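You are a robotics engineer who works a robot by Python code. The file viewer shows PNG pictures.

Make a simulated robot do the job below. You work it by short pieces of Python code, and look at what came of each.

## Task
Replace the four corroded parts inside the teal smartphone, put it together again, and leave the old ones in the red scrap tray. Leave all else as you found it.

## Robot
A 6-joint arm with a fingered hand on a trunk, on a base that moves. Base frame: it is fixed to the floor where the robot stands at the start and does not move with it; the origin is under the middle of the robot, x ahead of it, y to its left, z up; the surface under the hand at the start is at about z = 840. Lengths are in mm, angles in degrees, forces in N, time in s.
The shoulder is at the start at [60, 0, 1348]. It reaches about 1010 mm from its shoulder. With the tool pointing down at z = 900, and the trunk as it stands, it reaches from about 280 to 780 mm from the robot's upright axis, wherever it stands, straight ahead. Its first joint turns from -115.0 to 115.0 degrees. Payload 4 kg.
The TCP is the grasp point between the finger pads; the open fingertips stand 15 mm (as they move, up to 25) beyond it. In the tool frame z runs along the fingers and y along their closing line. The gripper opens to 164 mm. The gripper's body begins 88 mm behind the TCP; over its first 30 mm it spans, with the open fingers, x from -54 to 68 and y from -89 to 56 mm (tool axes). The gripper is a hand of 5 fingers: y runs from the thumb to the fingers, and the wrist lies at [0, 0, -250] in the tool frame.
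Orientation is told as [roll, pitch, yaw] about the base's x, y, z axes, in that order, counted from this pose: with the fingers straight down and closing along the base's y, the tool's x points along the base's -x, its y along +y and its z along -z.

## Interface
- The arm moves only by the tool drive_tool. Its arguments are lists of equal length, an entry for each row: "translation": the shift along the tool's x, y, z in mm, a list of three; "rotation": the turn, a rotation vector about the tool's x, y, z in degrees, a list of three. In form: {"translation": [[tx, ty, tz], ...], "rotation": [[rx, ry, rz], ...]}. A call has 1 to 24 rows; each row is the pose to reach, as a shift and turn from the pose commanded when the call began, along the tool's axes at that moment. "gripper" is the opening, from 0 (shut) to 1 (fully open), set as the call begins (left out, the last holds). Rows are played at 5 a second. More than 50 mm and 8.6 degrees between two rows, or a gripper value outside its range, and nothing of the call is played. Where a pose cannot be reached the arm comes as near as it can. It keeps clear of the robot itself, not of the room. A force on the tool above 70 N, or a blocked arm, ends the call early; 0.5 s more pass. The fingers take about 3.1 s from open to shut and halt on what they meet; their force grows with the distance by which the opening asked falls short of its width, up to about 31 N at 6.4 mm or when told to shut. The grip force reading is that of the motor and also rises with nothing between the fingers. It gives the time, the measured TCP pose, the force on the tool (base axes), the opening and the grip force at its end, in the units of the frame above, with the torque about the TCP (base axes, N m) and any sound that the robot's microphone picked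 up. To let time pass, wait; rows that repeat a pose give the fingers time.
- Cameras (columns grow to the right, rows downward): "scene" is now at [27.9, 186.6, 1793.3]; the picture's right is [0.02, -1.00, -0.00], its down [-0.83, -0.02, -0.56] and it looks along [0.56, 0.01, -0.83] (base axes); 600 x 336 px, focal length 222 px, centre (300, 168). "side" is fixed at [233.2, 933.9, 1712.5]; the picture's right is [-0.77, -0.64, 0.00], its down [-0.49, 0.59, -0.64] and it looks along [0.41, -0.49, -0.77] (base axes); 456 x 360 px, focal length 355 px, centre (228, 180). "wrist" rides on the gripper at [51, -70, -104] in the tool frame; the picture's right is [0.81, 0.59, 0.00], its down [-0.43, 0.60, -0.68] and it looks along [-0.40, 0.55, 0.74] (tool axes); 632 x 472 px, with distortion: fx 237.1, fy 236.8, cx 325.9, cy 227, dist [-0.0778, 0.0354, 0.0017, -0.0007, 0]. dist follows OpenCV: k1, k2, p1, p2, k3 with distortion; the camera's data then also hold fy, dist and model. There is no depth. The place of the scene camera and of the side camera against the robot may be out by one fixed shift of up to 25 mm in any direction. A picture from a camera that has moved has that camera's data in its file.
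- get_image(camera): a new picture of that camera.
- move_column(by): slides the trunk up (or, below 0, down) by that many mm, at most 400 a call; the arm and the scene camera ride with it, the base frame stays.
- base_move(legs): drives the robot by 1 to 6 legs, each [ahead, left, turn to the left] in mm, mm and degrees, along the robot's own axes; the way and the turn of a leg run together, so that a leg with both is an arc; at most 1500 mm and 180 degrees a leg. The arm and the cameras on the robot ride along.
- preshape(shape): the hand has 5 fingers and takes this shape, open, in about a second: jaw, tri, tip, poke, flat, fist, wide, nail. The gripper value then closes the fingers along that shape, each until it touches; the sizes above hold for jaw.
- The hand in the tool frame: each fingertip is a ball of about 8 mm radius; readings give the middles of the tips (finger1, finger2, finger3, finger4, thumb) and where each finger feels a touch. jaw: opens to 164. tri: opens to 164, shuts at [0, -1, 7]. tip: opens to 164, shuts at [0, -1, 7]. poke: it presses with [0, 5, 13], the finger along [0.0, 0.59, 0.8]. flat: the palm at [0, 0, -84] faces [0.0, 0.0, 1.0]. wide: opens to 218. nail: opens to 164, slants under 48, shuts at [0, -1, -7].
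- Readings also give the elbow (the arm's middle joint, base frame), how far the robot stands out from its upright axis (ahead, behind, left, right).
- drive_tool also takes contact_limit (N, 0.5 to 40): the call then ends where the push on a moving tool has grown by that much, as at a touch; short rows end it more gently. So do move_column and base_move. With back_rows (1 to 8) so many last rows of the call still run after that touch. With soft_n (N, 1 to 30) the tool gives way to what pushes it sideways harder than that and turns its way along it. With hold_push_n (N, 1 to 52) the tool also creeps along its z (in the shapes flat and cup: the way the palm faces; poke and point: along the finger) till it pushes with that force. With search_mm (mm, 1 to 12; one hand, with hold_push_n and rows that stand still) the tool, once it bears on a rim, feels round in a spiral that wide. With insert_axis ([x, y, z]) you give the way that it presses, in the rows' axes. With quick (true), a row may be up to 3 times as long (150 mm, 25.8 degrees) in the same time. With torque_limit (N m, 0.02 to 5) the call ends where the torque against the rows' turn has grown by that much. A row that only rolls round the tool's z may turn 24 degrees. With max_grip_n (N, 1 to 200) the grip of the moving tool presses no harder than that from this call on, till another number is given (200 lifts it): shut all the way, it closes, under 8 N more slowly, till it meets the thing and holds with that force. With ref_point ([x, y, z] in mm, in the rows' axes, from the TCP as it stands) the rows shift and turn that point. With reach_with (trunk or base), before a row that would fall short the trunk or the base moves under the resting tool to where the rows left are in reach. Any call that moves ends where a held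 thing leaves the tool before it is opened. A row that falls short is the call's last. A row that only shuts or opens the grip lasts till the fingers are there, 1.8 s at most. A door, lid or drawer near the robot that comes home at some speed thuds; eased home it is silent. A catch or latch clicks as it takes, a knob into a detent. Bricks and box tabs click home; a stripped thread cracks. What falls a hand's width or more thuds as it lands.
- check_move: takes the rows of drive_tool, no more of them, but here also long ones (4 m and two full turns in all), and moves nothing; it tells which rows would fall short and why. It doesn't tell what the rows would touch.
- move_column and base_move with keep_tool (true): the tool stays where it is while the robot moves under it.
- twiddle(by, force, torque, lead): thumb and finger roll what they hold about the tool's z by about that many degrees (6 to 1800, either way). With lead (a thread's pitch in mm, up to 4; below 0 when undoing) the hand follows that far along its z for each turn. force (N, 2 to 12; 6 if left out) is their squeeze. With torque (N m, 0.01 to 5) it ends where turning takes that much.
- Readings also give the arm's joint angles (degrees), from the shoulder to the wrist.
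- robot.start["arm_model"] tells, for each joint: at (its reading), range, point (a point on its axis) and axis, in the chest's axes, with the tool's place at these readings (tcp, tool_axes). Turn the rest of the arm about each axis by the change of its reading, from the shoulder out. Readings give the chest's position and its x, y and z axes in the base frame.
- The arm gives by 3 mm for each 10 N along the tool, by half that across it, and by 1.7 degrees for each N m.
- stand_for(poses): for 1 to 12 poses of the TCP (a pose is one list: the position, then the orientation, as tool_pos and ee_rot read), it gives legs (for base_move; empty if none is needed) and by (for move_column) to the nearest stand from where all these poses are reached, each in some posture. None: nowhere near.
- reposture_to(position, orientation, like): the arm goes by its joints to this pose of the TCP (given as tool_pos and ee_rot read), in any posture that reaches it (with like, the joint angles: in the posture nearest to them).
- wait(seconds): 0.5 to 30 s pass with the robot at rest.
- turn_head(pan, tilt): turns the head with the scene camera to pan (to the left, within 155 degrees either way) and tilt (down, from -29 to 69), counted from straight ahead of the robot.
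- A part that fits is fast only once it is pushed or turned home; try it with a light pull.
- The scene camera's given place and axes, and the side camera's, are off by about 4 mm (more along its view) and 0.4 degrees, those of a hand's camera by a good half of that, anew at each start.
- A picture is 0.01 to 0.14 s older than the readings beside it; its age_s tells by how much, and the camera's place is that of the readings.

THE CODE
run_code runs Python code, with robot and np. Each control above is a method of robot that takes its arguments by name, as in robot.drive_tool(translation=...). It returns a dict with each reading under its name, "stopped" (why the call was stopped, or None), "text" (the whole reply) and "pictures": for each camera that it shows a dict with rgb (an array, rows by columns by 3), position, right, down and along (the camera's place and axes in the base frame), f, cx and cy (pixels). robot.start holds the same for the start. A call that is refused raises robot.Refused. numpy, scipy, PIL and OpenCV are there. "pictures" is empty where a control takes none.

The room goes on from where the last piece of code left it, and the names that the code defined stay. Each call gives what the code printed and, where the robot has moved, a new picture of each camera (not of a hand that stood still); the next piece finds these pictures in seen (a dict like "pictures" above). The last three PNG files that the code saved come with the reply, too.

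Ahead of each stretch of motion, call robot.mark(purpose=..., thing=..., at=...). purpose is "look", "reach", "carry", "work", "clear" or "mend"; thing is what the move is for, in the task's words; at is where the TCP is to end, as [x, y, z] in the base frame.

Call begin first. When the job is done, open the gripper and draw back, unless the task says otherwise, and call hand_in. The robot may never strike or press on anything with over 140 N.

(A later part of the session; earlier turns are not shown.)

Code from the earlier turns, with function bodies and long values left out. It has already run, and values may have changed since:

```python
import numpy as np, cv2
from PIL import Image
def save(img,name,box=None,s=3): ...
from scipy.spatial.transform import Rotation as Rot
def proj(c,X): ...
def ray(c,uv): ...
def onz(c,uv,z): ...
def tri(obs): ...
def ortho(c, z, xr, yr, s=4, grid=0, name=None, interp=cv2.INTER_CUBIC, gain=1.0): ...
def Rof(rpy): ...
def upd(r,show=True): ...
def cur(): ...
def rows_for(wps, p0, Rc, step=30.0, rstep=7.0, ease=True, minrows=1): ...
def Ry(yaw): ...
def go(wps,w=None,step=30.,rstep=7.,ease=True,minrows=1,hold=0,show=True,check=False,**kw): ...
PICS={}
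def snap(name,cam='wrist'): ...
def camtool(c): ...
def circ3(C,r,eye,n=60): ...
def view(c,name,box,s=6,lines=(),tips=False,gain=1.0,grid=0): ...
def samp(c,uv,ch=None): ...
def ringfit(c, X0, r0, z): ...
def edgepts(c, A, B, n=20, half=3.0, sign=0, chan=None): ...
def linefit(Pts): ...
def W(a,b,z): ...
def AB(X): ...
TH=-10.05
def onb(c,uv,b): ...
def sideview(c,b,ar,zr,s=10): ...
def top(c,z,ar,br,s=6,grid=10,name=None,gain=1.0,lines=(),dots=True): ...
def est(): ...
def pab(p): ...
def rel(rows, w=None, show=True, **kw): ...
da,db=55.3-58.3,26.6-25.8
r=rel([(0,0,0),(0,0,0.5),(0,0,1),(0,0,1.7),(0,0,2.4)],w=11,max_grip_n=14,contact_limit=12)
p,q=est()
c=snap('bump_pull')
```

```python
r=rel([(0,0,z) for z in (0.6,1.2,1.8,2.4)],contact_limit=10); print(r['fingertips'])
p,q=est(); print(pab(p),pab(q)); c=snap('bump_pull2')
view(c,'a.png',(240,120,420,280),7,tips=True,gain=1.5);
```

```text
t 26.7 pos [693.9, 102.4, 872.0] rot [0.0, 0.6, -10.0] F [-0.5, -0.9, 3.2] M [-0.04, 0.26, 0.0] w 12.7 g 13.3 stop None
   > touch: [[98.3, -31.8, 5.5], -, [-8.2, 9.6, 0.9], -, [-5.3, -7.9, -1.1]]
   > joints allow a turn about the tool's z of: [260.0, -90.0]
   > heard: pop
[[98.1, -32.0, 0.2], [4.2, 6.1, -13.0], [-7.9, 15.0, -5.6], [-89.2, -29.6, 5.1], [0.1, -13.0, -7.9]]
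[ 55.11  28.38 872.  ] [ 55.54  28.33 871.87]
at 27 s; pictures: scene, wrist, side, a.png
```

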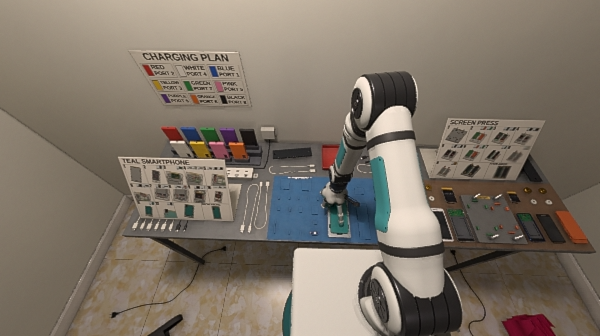

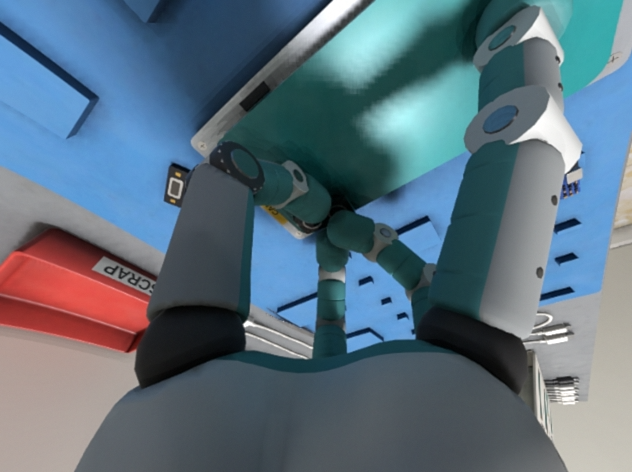

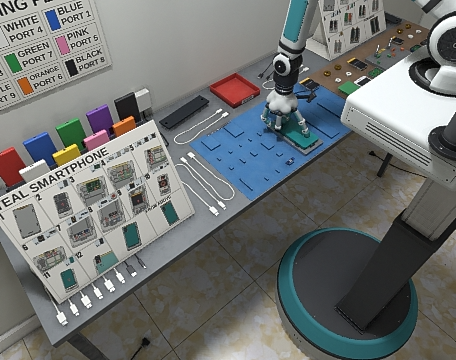

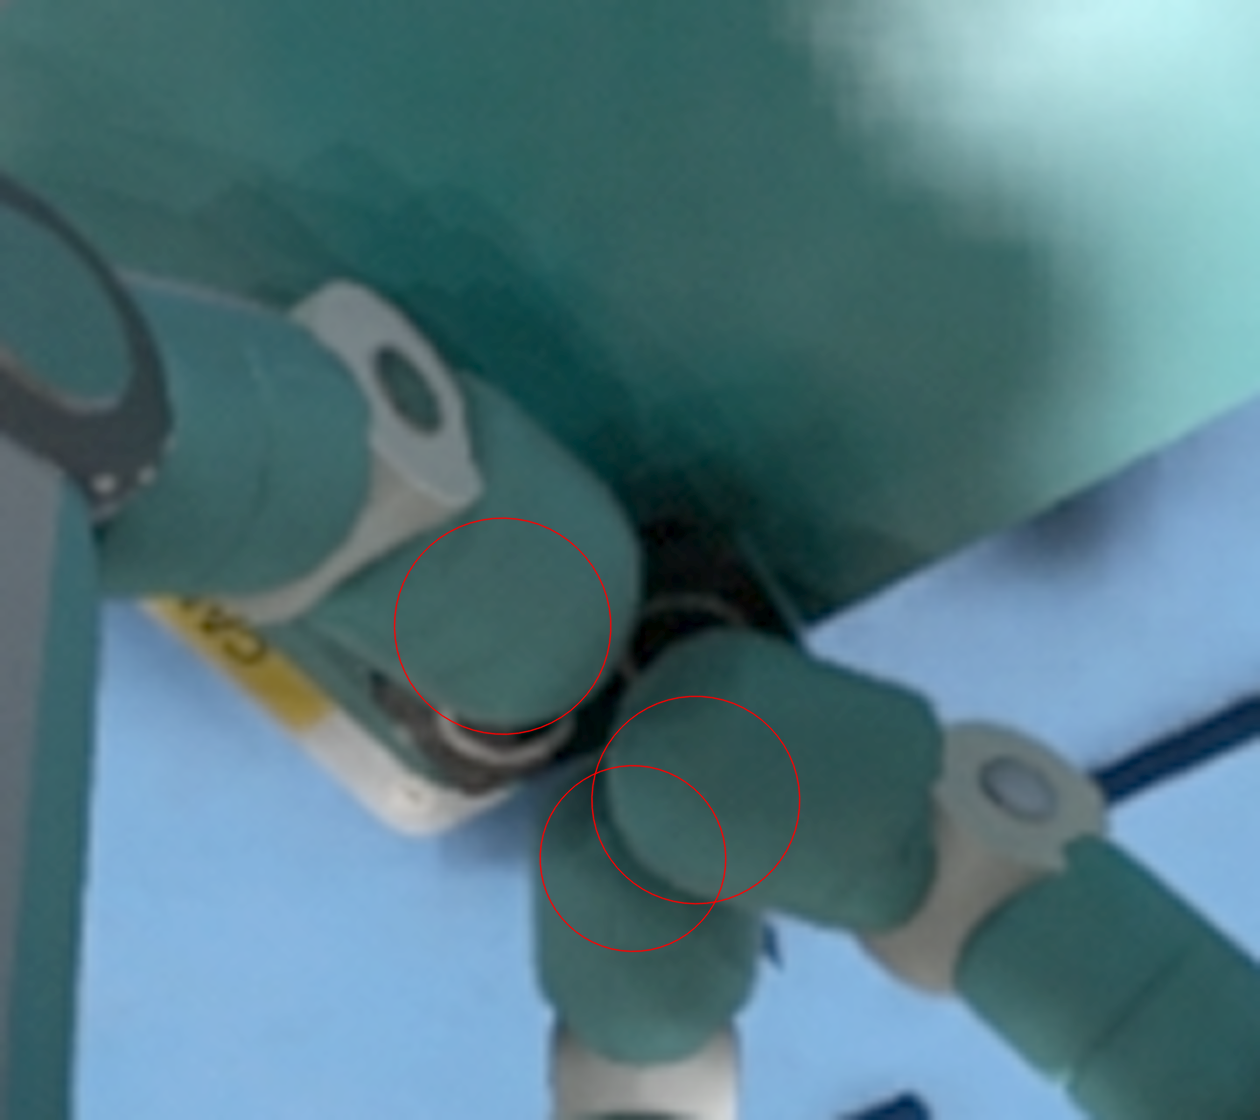

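```python
c=PICS['bump_pull2']
view(c,'a.png',(280,180,380,260),12,gain=2.2,grid=10);
Image.fromarray(np.hstack([top(PICS['bump_pull'],868,(30,85),(5,50),12,10,gain=2.2),top(c,871,(30,85),(5,50),12,10,gain=2.2)])).save('b.png')
```

```text
at 27 s; pictures: a.png, b.png
```

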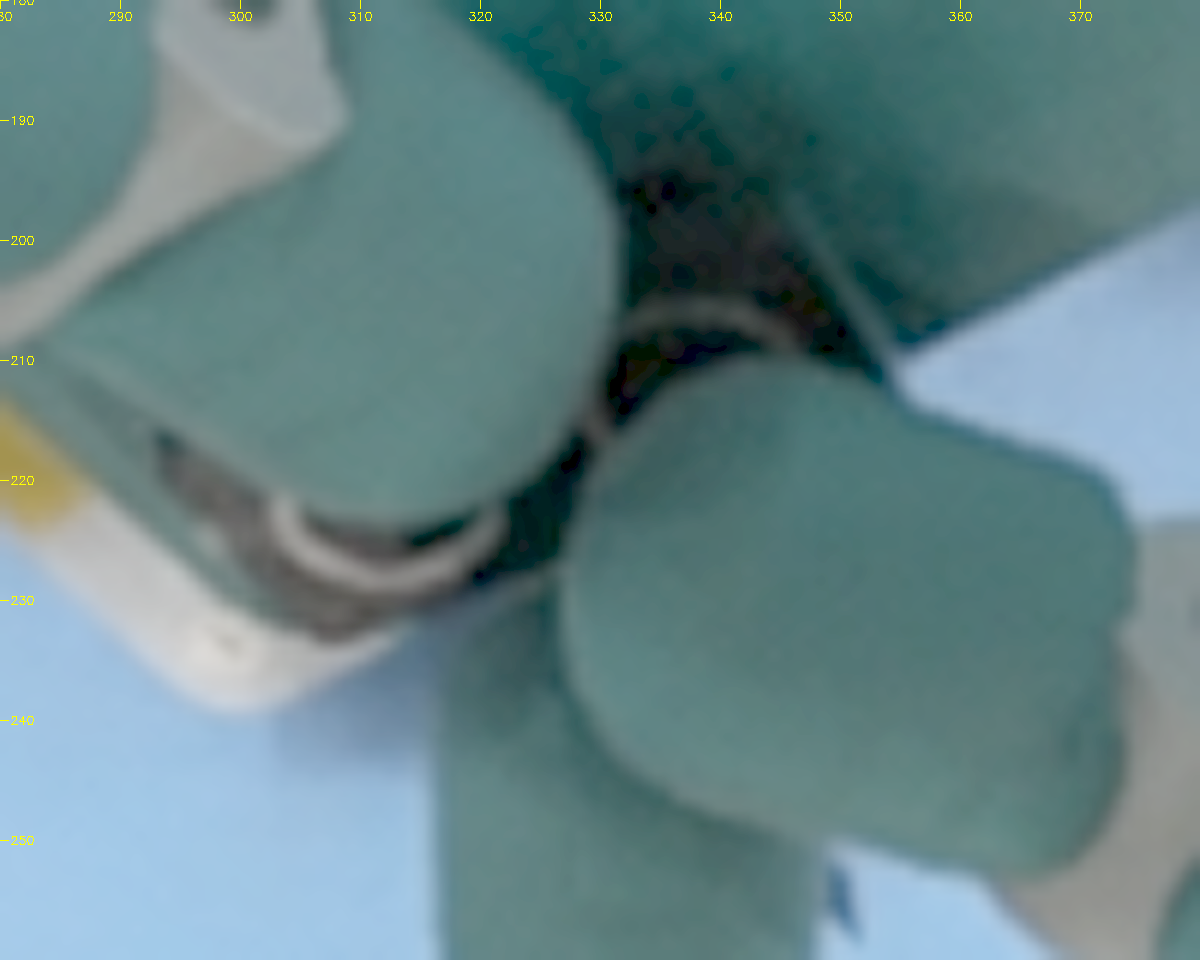

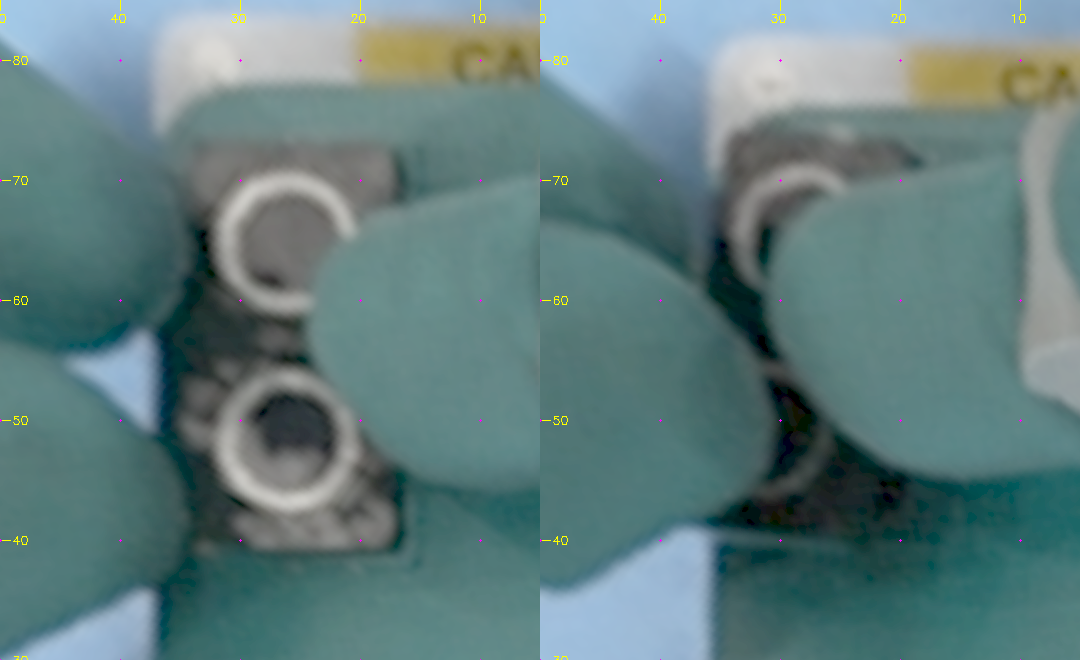

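```python
robot.mark(purpose='carry',thing='camera cover of the teal smartphone',at=W(55,28,905).round().tolist())
r=rel([(0,0,z) for z in (2,5,10,17,25,32)],max_grip_n=6); print(r['fingertips'])
p,q=est(); print(pab(p),pab(q)); c=snap('bump_up')
view(c,'a.png',(240,100,420,280),7,gain=1.5);
# mosaic of the mat
def mosaic(keys,z,ar,br,s=3):
    return [top(PICS[k],z,ar,br,s,20) for k in keys]
Image.fromarray(top(c,846,(-110,260),(-150,330),3,20)).save('b.png')
Image.fromarray(top(PICS['w3'],846,(-110,260),(-150,330),3,20)).save('c.png')
```

```text
t 28.3 pos [693.3, 101.7, 902.8] rot [0.2, 0.2, -10.0] F [0.3, -0.7, -0.1] M [-0.05, 0.02, 0.0] w 12.3 g 4.9 stop None
   > touch: [-, -, [-10.0, 6.2, -0.1], -, [-4.4, -9.5, 0.5]]
   > joints allow a turn about the tool's z of: [250.0, -90.0]
[[95.2, -31.6, 2.9], [6.3, 8.9, -8.8], [-9.4, 12.7, -7.8], [-95.8, -31.3, 2.5], [0.3, -15.4, -7.4]]
[ 54.64  27.59 902.8 ] [ 54.66  27.49 902.17]
at 28 s; pictures: scene, wrist, side, a.png, b.png, c.png
```

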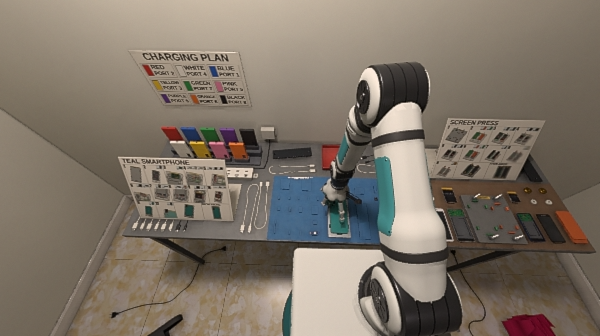

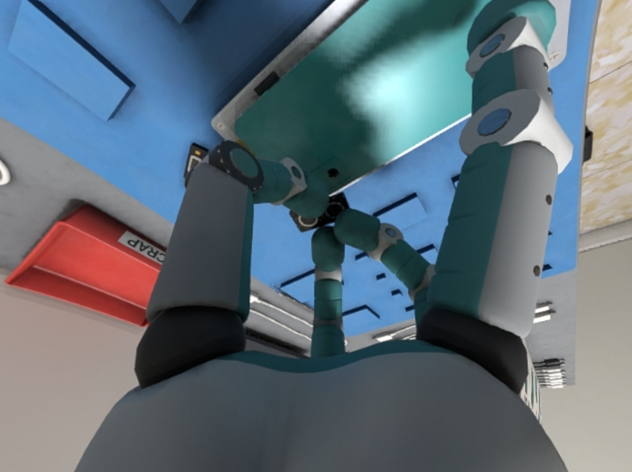

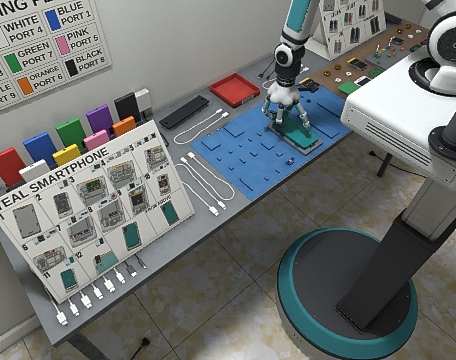

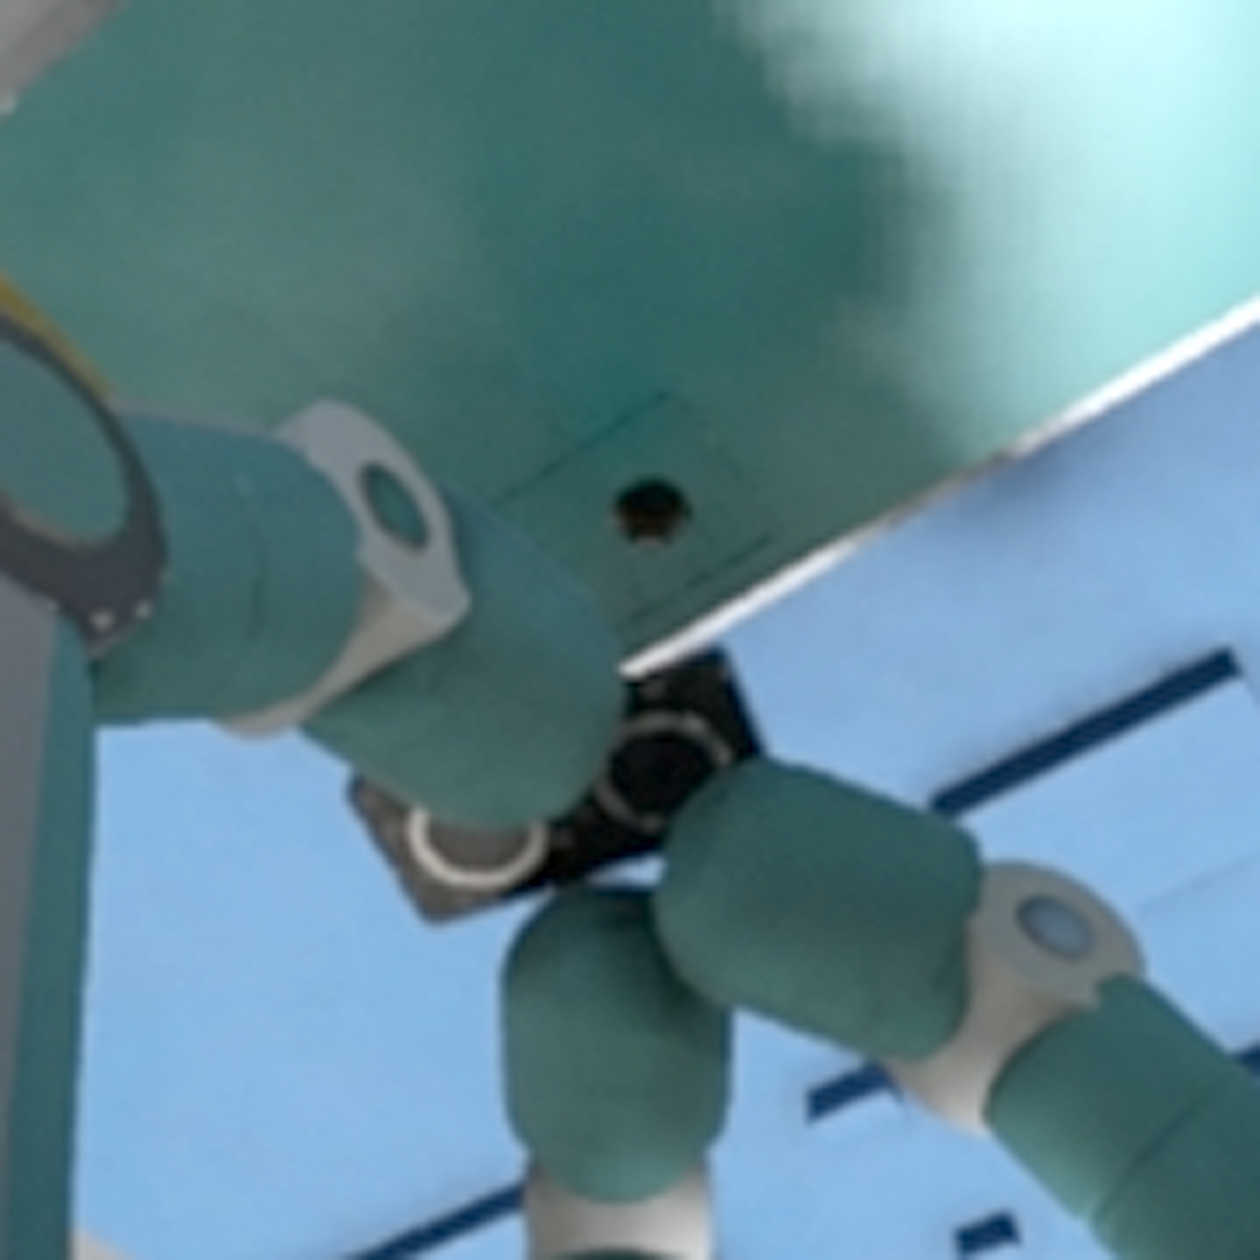

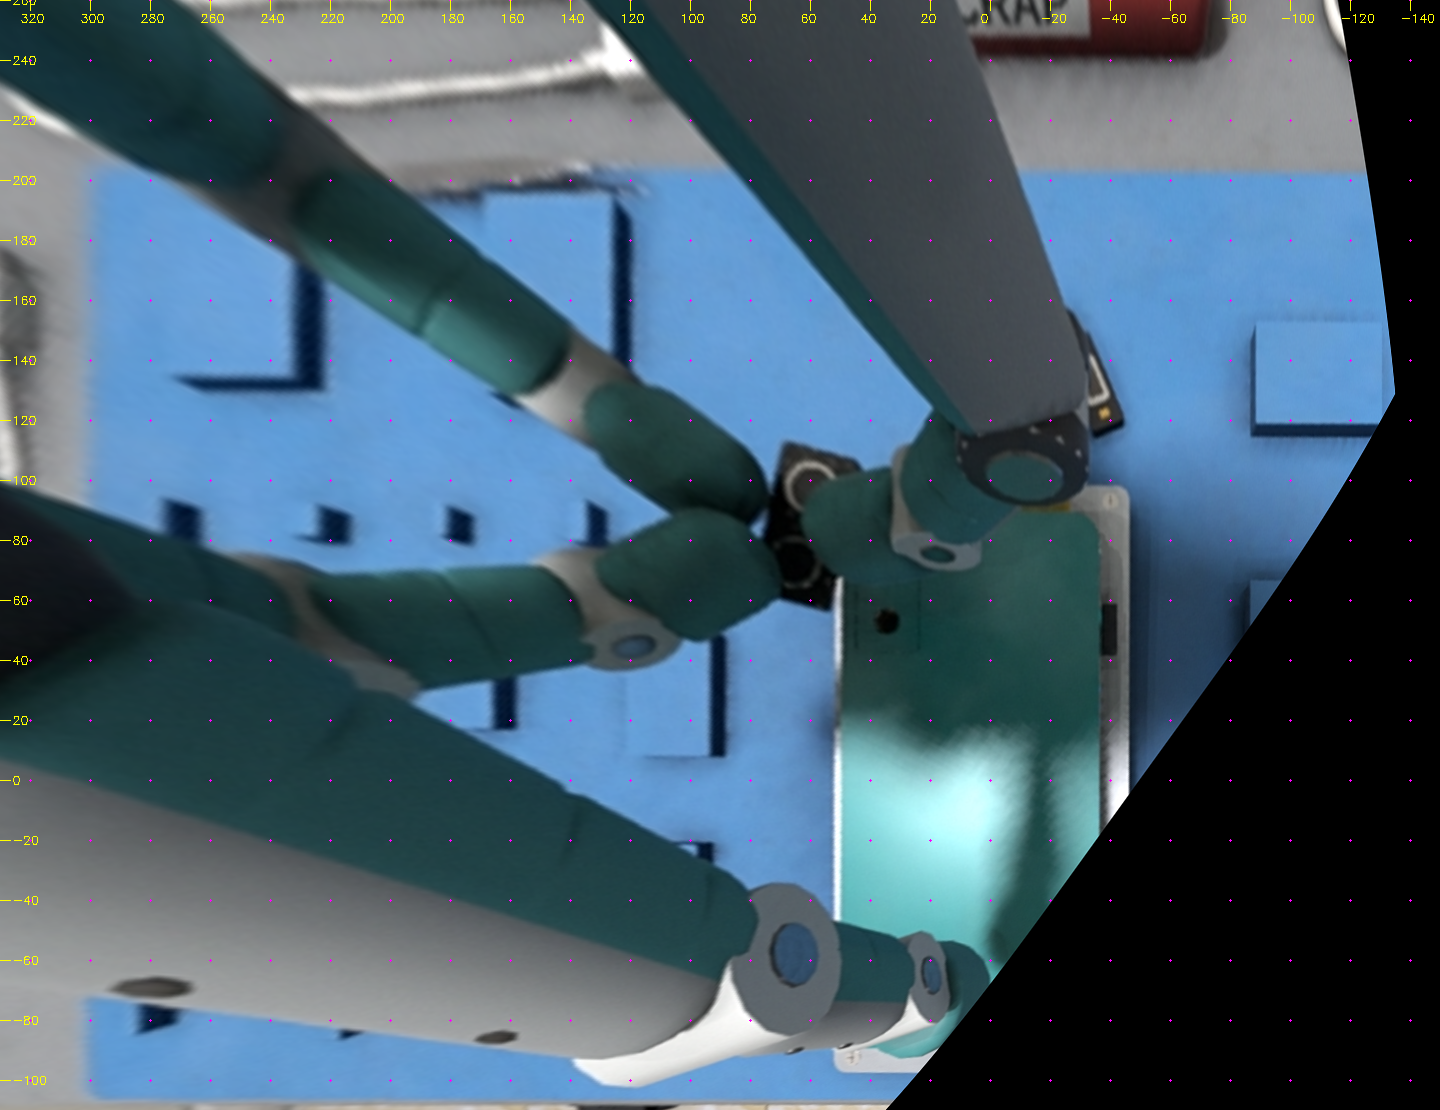

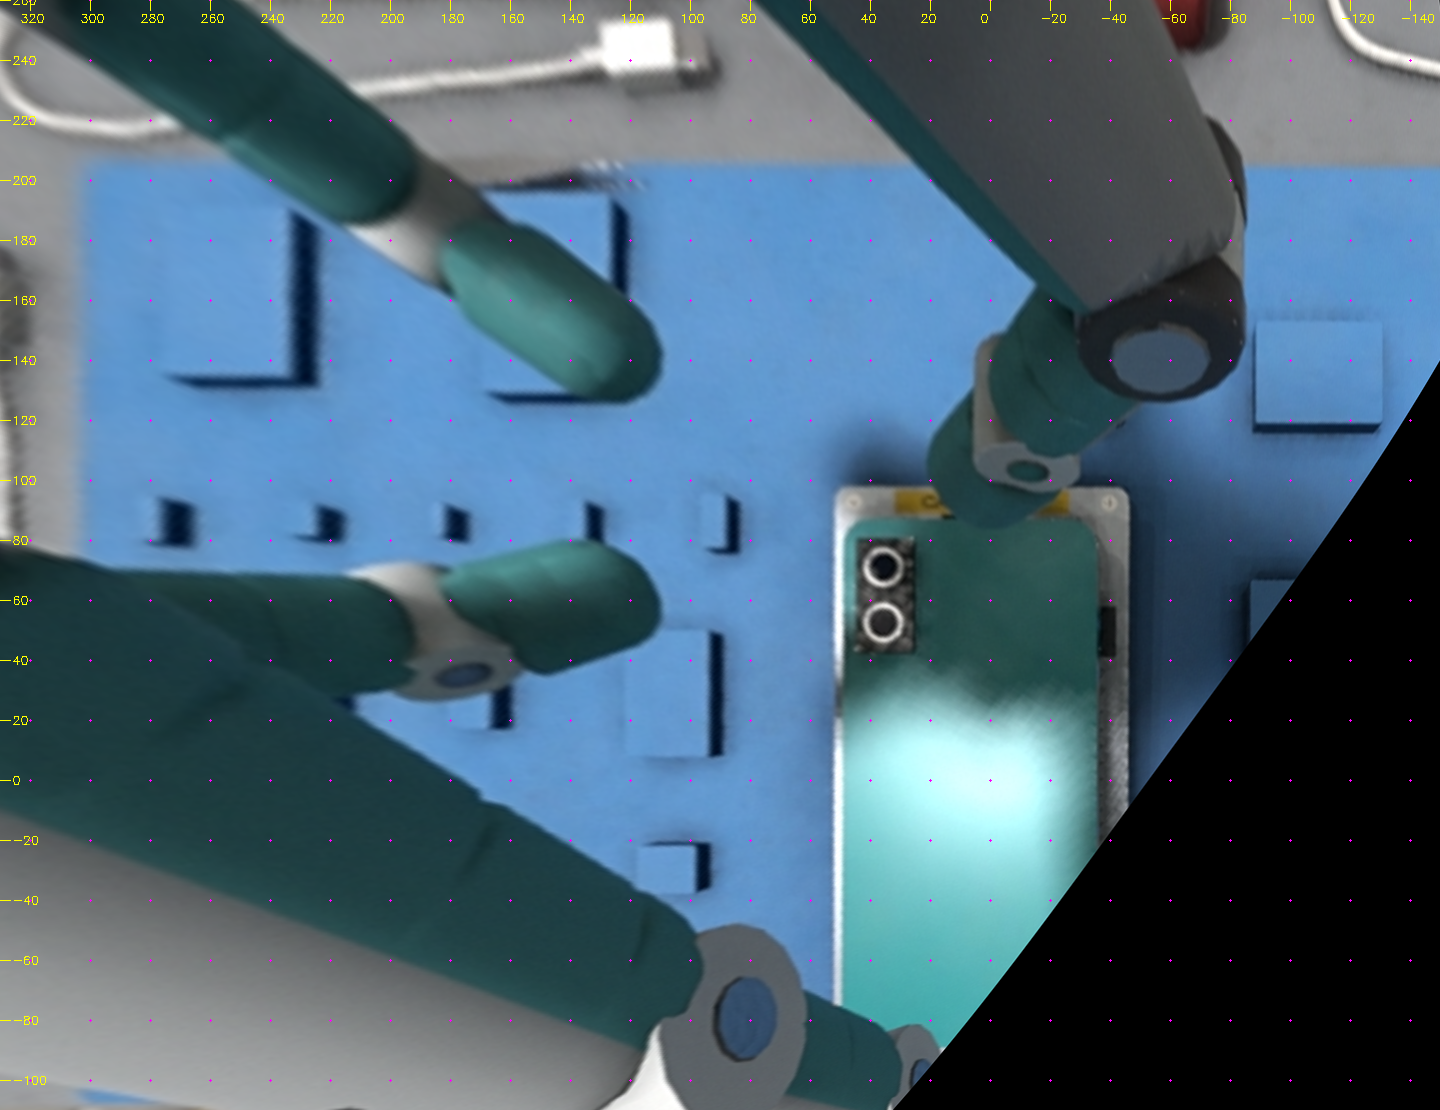

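```python
ks=[k for k in PICS if k not in('w0','_','s1','cover_pull','cover_grip')]
T=np.array([camtool(PICS[k])[0] for k in ks]); print(T.mean(0),T.std(0),len(ks))
Rs=Rot.from_matrix([camtool(PICS[k])[1] for k in ks]); RC=Rs.mean().as_matrix(); print(RC.T, np.degrees((Rs*Rs.mean().inv()).as_rotvec()).std(0))
CT=T.mean(0)
def toolcam(c):
    d=dict(c); d['position']=CT.copy(); d['right'],d['down'],d['along']=RC[:,0],RC[:,1],RC[:,2]; return d
def inhand(c,z,xr=(-30,30),yr=(-25,25),s=14,gain=1.6,name=None,lines=(),grid=5):
    # tool-frame ortho, drawn like top(): up = -x_tool, left = +y_tool
    d=toolcam(c); xs=xr[0]+(np.arange(int((xr[1]-xr[0])*s))+.5)/s; ys=yr[1]-(np.arange(int((yr[1]-yr[0])*s))+.5)/s
    X,Y=np.meshgrid(xs,ys,indexing='ij'); uv=proj(d,np.stack([X,Y,np.full_like(X,z)],-1)).astype(np.float32)
    im=cv2.remap(c['rgb'],uv[...,0]-.5,uv[...,1]-.5,cv2.INTER_CUBIC)
    im=np.ascontiguousarray(np.clip(255*(im/255.)**(1/gain),0,255).astype(np.uint8))
    Xs=range(int(np.ceil(xr[0]/grid))*grid,int(xr[1])+1,grid); Ys=range(int(np.ceil(yr[0]/grid))*grid,int(yr[1])+1,grid)
    for x in Xs:
        r=int((x-xr[0])*s); cv2.putText(im,str(x),(2,r+4),0,0.4,(255,255,0),1)
        for y in Ys: cv2.circle(im,(int((yr[1]-y)*s),r),1,(255,0,255),-1)
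    for y in Ys: cv2.putText(im,str(y),(int((yr[1]-y)*s)-8,12),0,0.4,(255,255,0),1)
    for l in lines:
        l=np.asarray(l,float); uv=np.stack([(yr[1]-l[:,1])*s,(l[:,0]-xr[0])*s],1)-.5
        cv2.polylines(im,[np.round(uv*16).astype(np.int32)],False,(255,0,0),1,cv2.LINE_AA,4)
    if name: Image.fromarray(im).save(name)
    return im
inhand(PICS['bump_up'],-1.2,name='a.png',gain=2);
Image.fromarray(top(PICS['w5'],846,(-110,120),(40,300),5,10)).save('b.png')
Image.fromarray(top(PICS['bump_touch'],846,(-110,120),(40,300),5,10)).save('c.png')
```

```text
[  51.326  -70.699 -104.671] [0.64  0.53  0.577] 11
[[ 0.809  0.587 -0.   ]
 [-0.432  0.595 -0.678]
 [-0.398  0.549  0.735]] [0.073 0.073 0.054]
at 28 s; pictures: a.png, b.png, c.png
```

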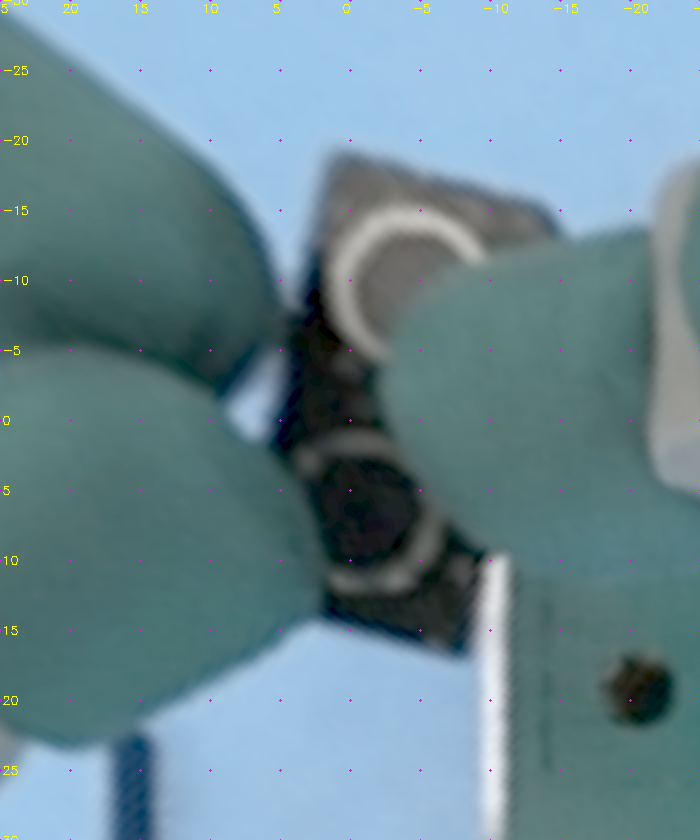

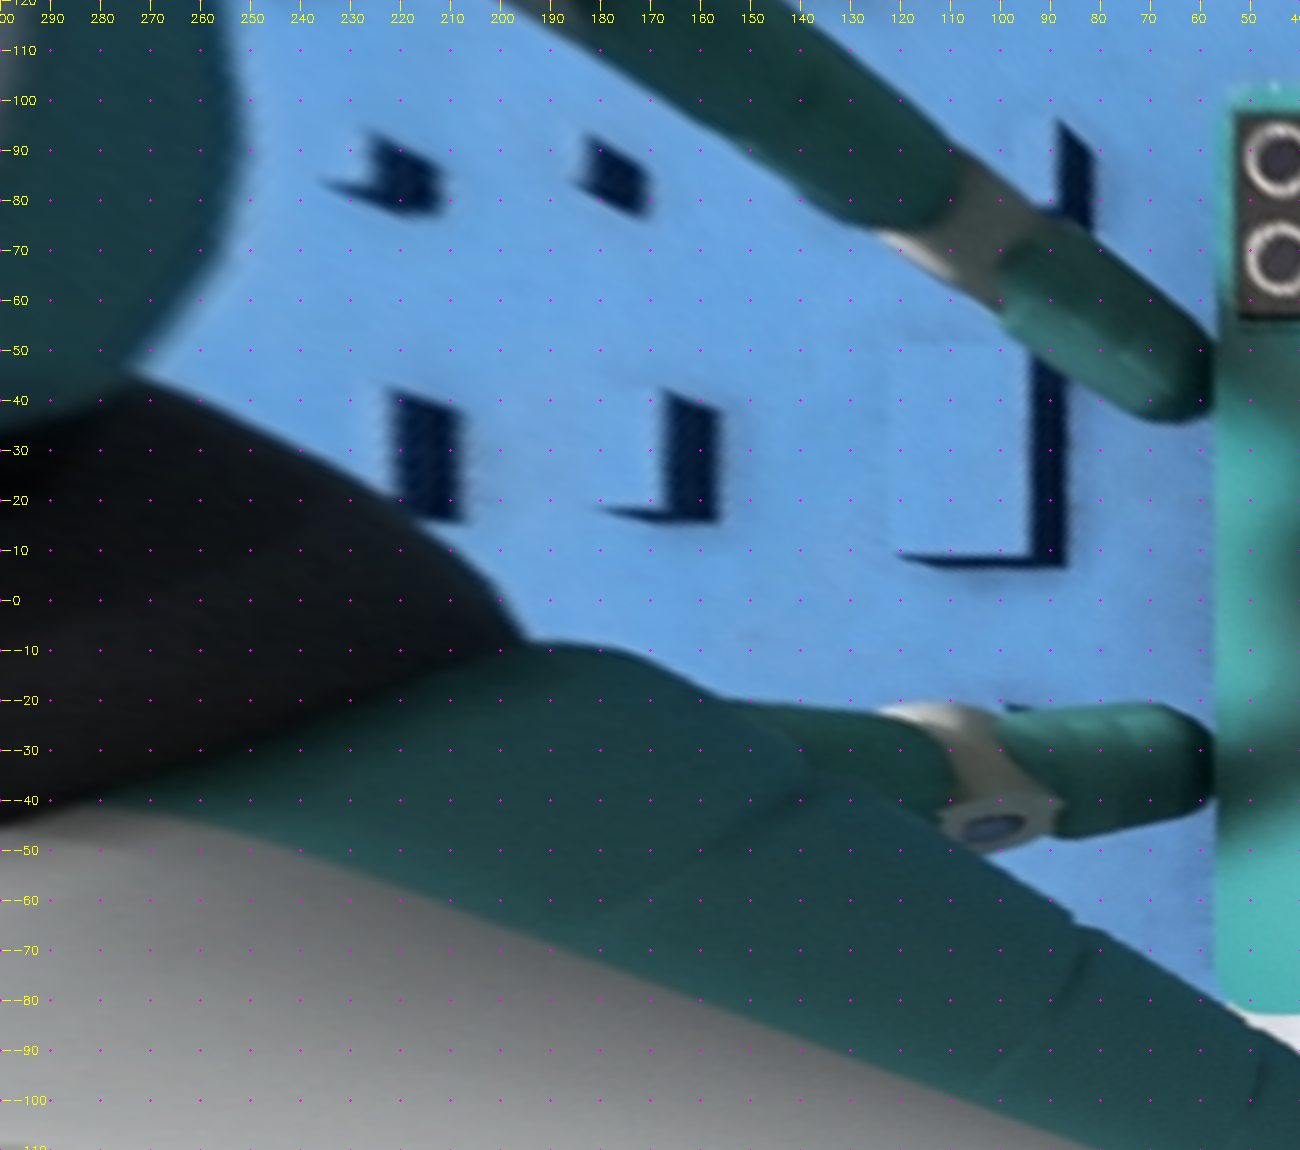

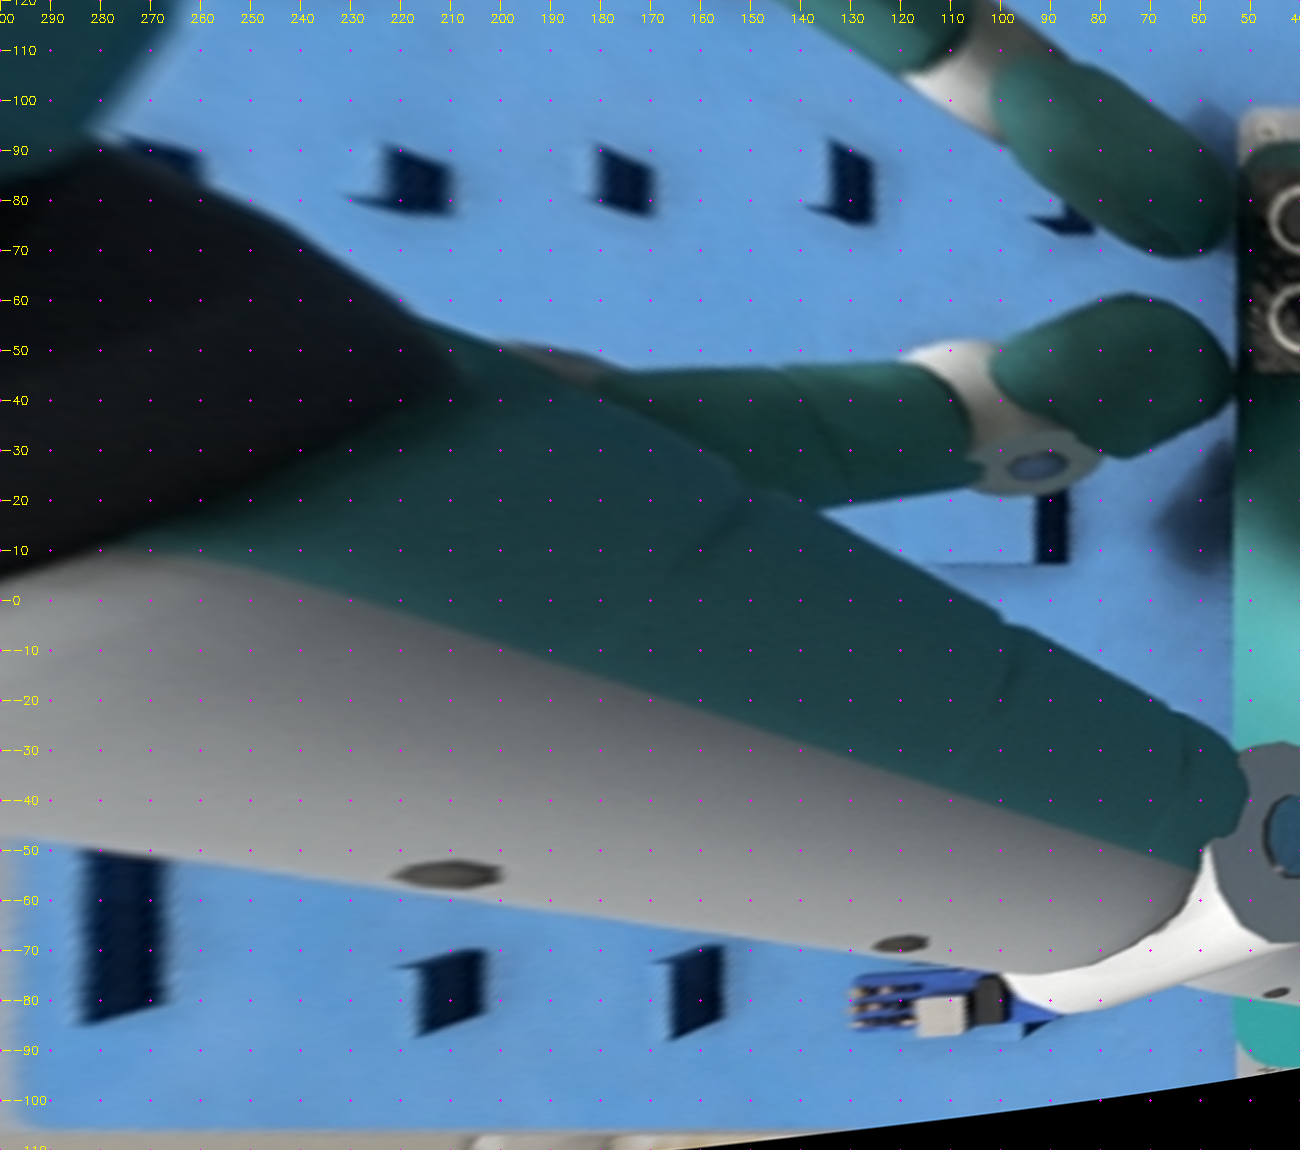

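```python
robot.mark(purpose='carry',thing='camera cover of the teal smartphone',at=W(28,109.5,848).round().tolist())
r=go([(W(36,95,893),TH),(W(28,109.5,878),TH),(W(28,109.5,860),TH)],step=20); print(r['fingertips'])
p,q=est(); print(pab(p),pab(q)); c=snap('bump_overpad')
m=(pab(p)+pab(q))/2; da,db=28-m[0],109.5-m[1]
r=rel([(da*min(1,z/4),db*min(1,z/4),-z) for z in np.linspace(2,m[2]-848.5,7)],contact_limit=8); print(r['fingertips'])
p,q=est(); print(pab(p),pab(q)); c=snap('bump_overpad2')
view(c,'a.png',(240,130,420,280),7,gain=1.5);
```

```text
t 30.2 pos [680.2, 186.2, 859.2] rot [0.0, -0.3, -10.0] F [0.9, -0.5, -0.4] M [0.02, 0.0, -0.03] w 12.4 g 4.6 stop None
   > touch: [-, -, [-9.5, 6.0, 0.6], -, [-5.2, -9.4, 1.1]]
   > joints allow a turn about the tool's z of: [240.0, -110.0]
[[93.4, -31.3, 2.9], [7.0, 10.0, -10.4], [-9.4, 12.7, -7.8], [-93.7, -31.0, 3.3], [0.3, -15.4, -7.4]]
[ 27.  108.5 859.2] [ 28.34 109.88 859.4 ]
t 32.0 pos [681.3, 185.5, 849.8] rot [-0.2, -0.1, -10.0] F [-0.4, -0.7, 7.0] M [-0.13, 0.1, 0.04] w 12.4 g 5.9 stop None
   > touch: [[95.5, -31.2, 8.7], -, [-8.5, 6.9, -0.5], [-94.3, -30.6, 9.3], [-5.4, -9.7, 0.3]]
   > joints allow a turn about the tool's z of: [240.0, -110.0]
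[[95.8, -30.8, 1.7], [7.0, 10.0, -10.4], [-7.5, 13.2, -7.1], [-93.7, -31.0, 3.3], [0.3, -15.4, -7.4]]
[ 28.2  108.01 849.8 ] [ 28.81 108.85 850.47]
at 32 s; pictures: scene, wrist, side, a.png
```

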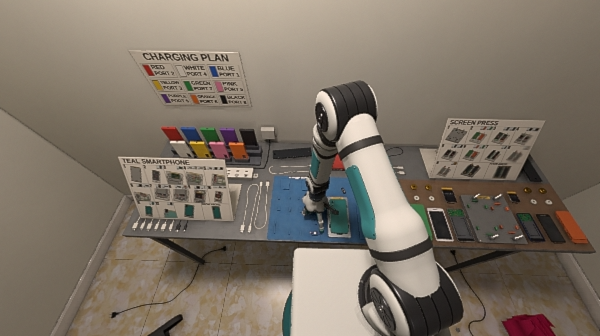

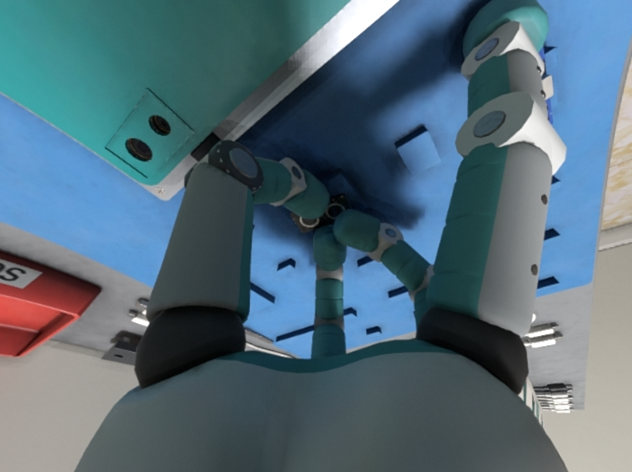

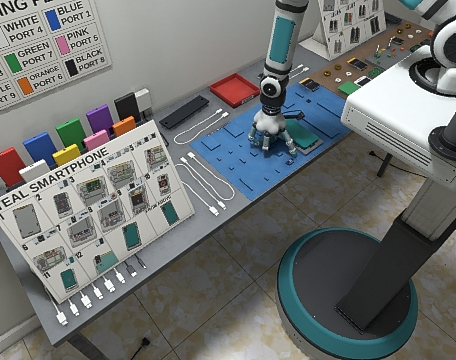

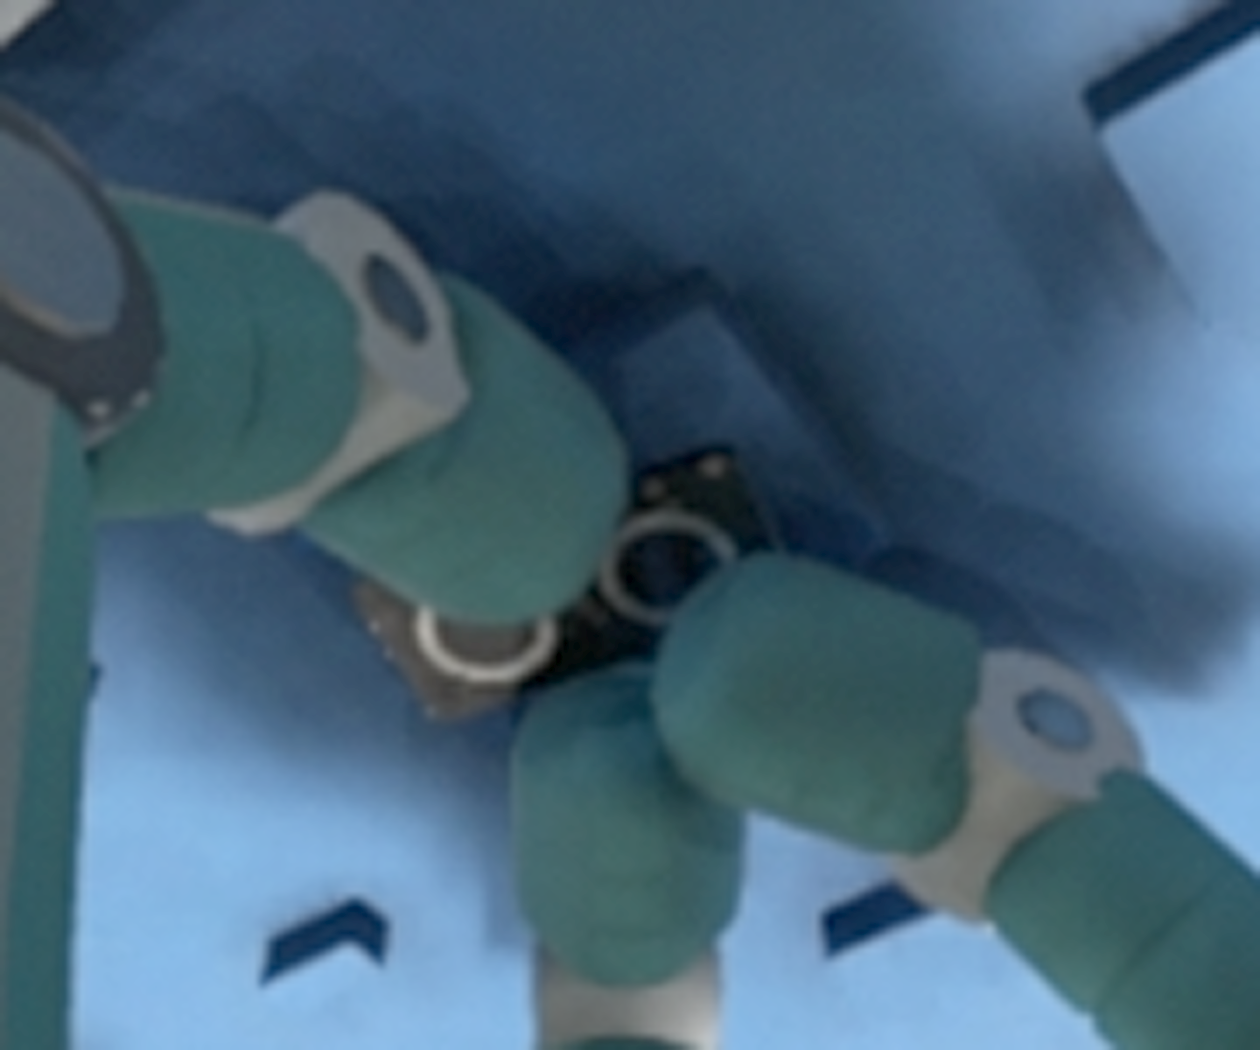

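```python
r=rel([(0,0,-0.7),(0,0,-1.4)]); 
robot.mark(purpose='clear',thing='camera cover of the teal smartphone',at=W(28,109,865).round().tolist())
r=rel([(0,0,0),(0,0,0),(0,0,0)],w=28); print(r['fingertips'])
p,q=est(); print(pab(p),pab(q)); c=snap('bump_released')
view(c,'a.png',(240,130,420,280),7,gain=1.5);
```

```text
t 32.5 pos [681.3, 185.7, 849.7] rot [-0.2, -0.1, -10.0] F [-1.4, -1.9, 9.1] M [-0.19, 0.12, 0.02] w 12.5 g 6.2 stop None
   > touch: [[94.7, -30.8, 9.2], -, [-9.1, 6.8, -0.3], [-93.0, -31.1, 9.3], [-5.0, -9.8, -0.4]]
   > joints allow a turn about the tool's z of: [240.0, -110.0]
t 35.7 pos [682.7, 186.0, 851.5] rot [-0.3, -0.1, -10.0] F [0.1, -0.4, -0.2] M [-0.01, 0.01, -0.01] w 27.3 g 0.0 stop None
   > mean force: [-0.08, 0.0, 0.63]
   > joints allow a turn about the tool's z of: [240.0, -110.0]
[[111.9, -36.6, -9.3], [13.3, 17.4, -8.0], [-12.8, 17.7, -7.1], [-112.4, -36.0, -10.2], [-0.1, -21.9, -7.2]]
[ 29.49 108.74 851.5 ] [ 30.14 109.71 852.75]
at 36 s; pictures: scene, wrist, side, a.png
```

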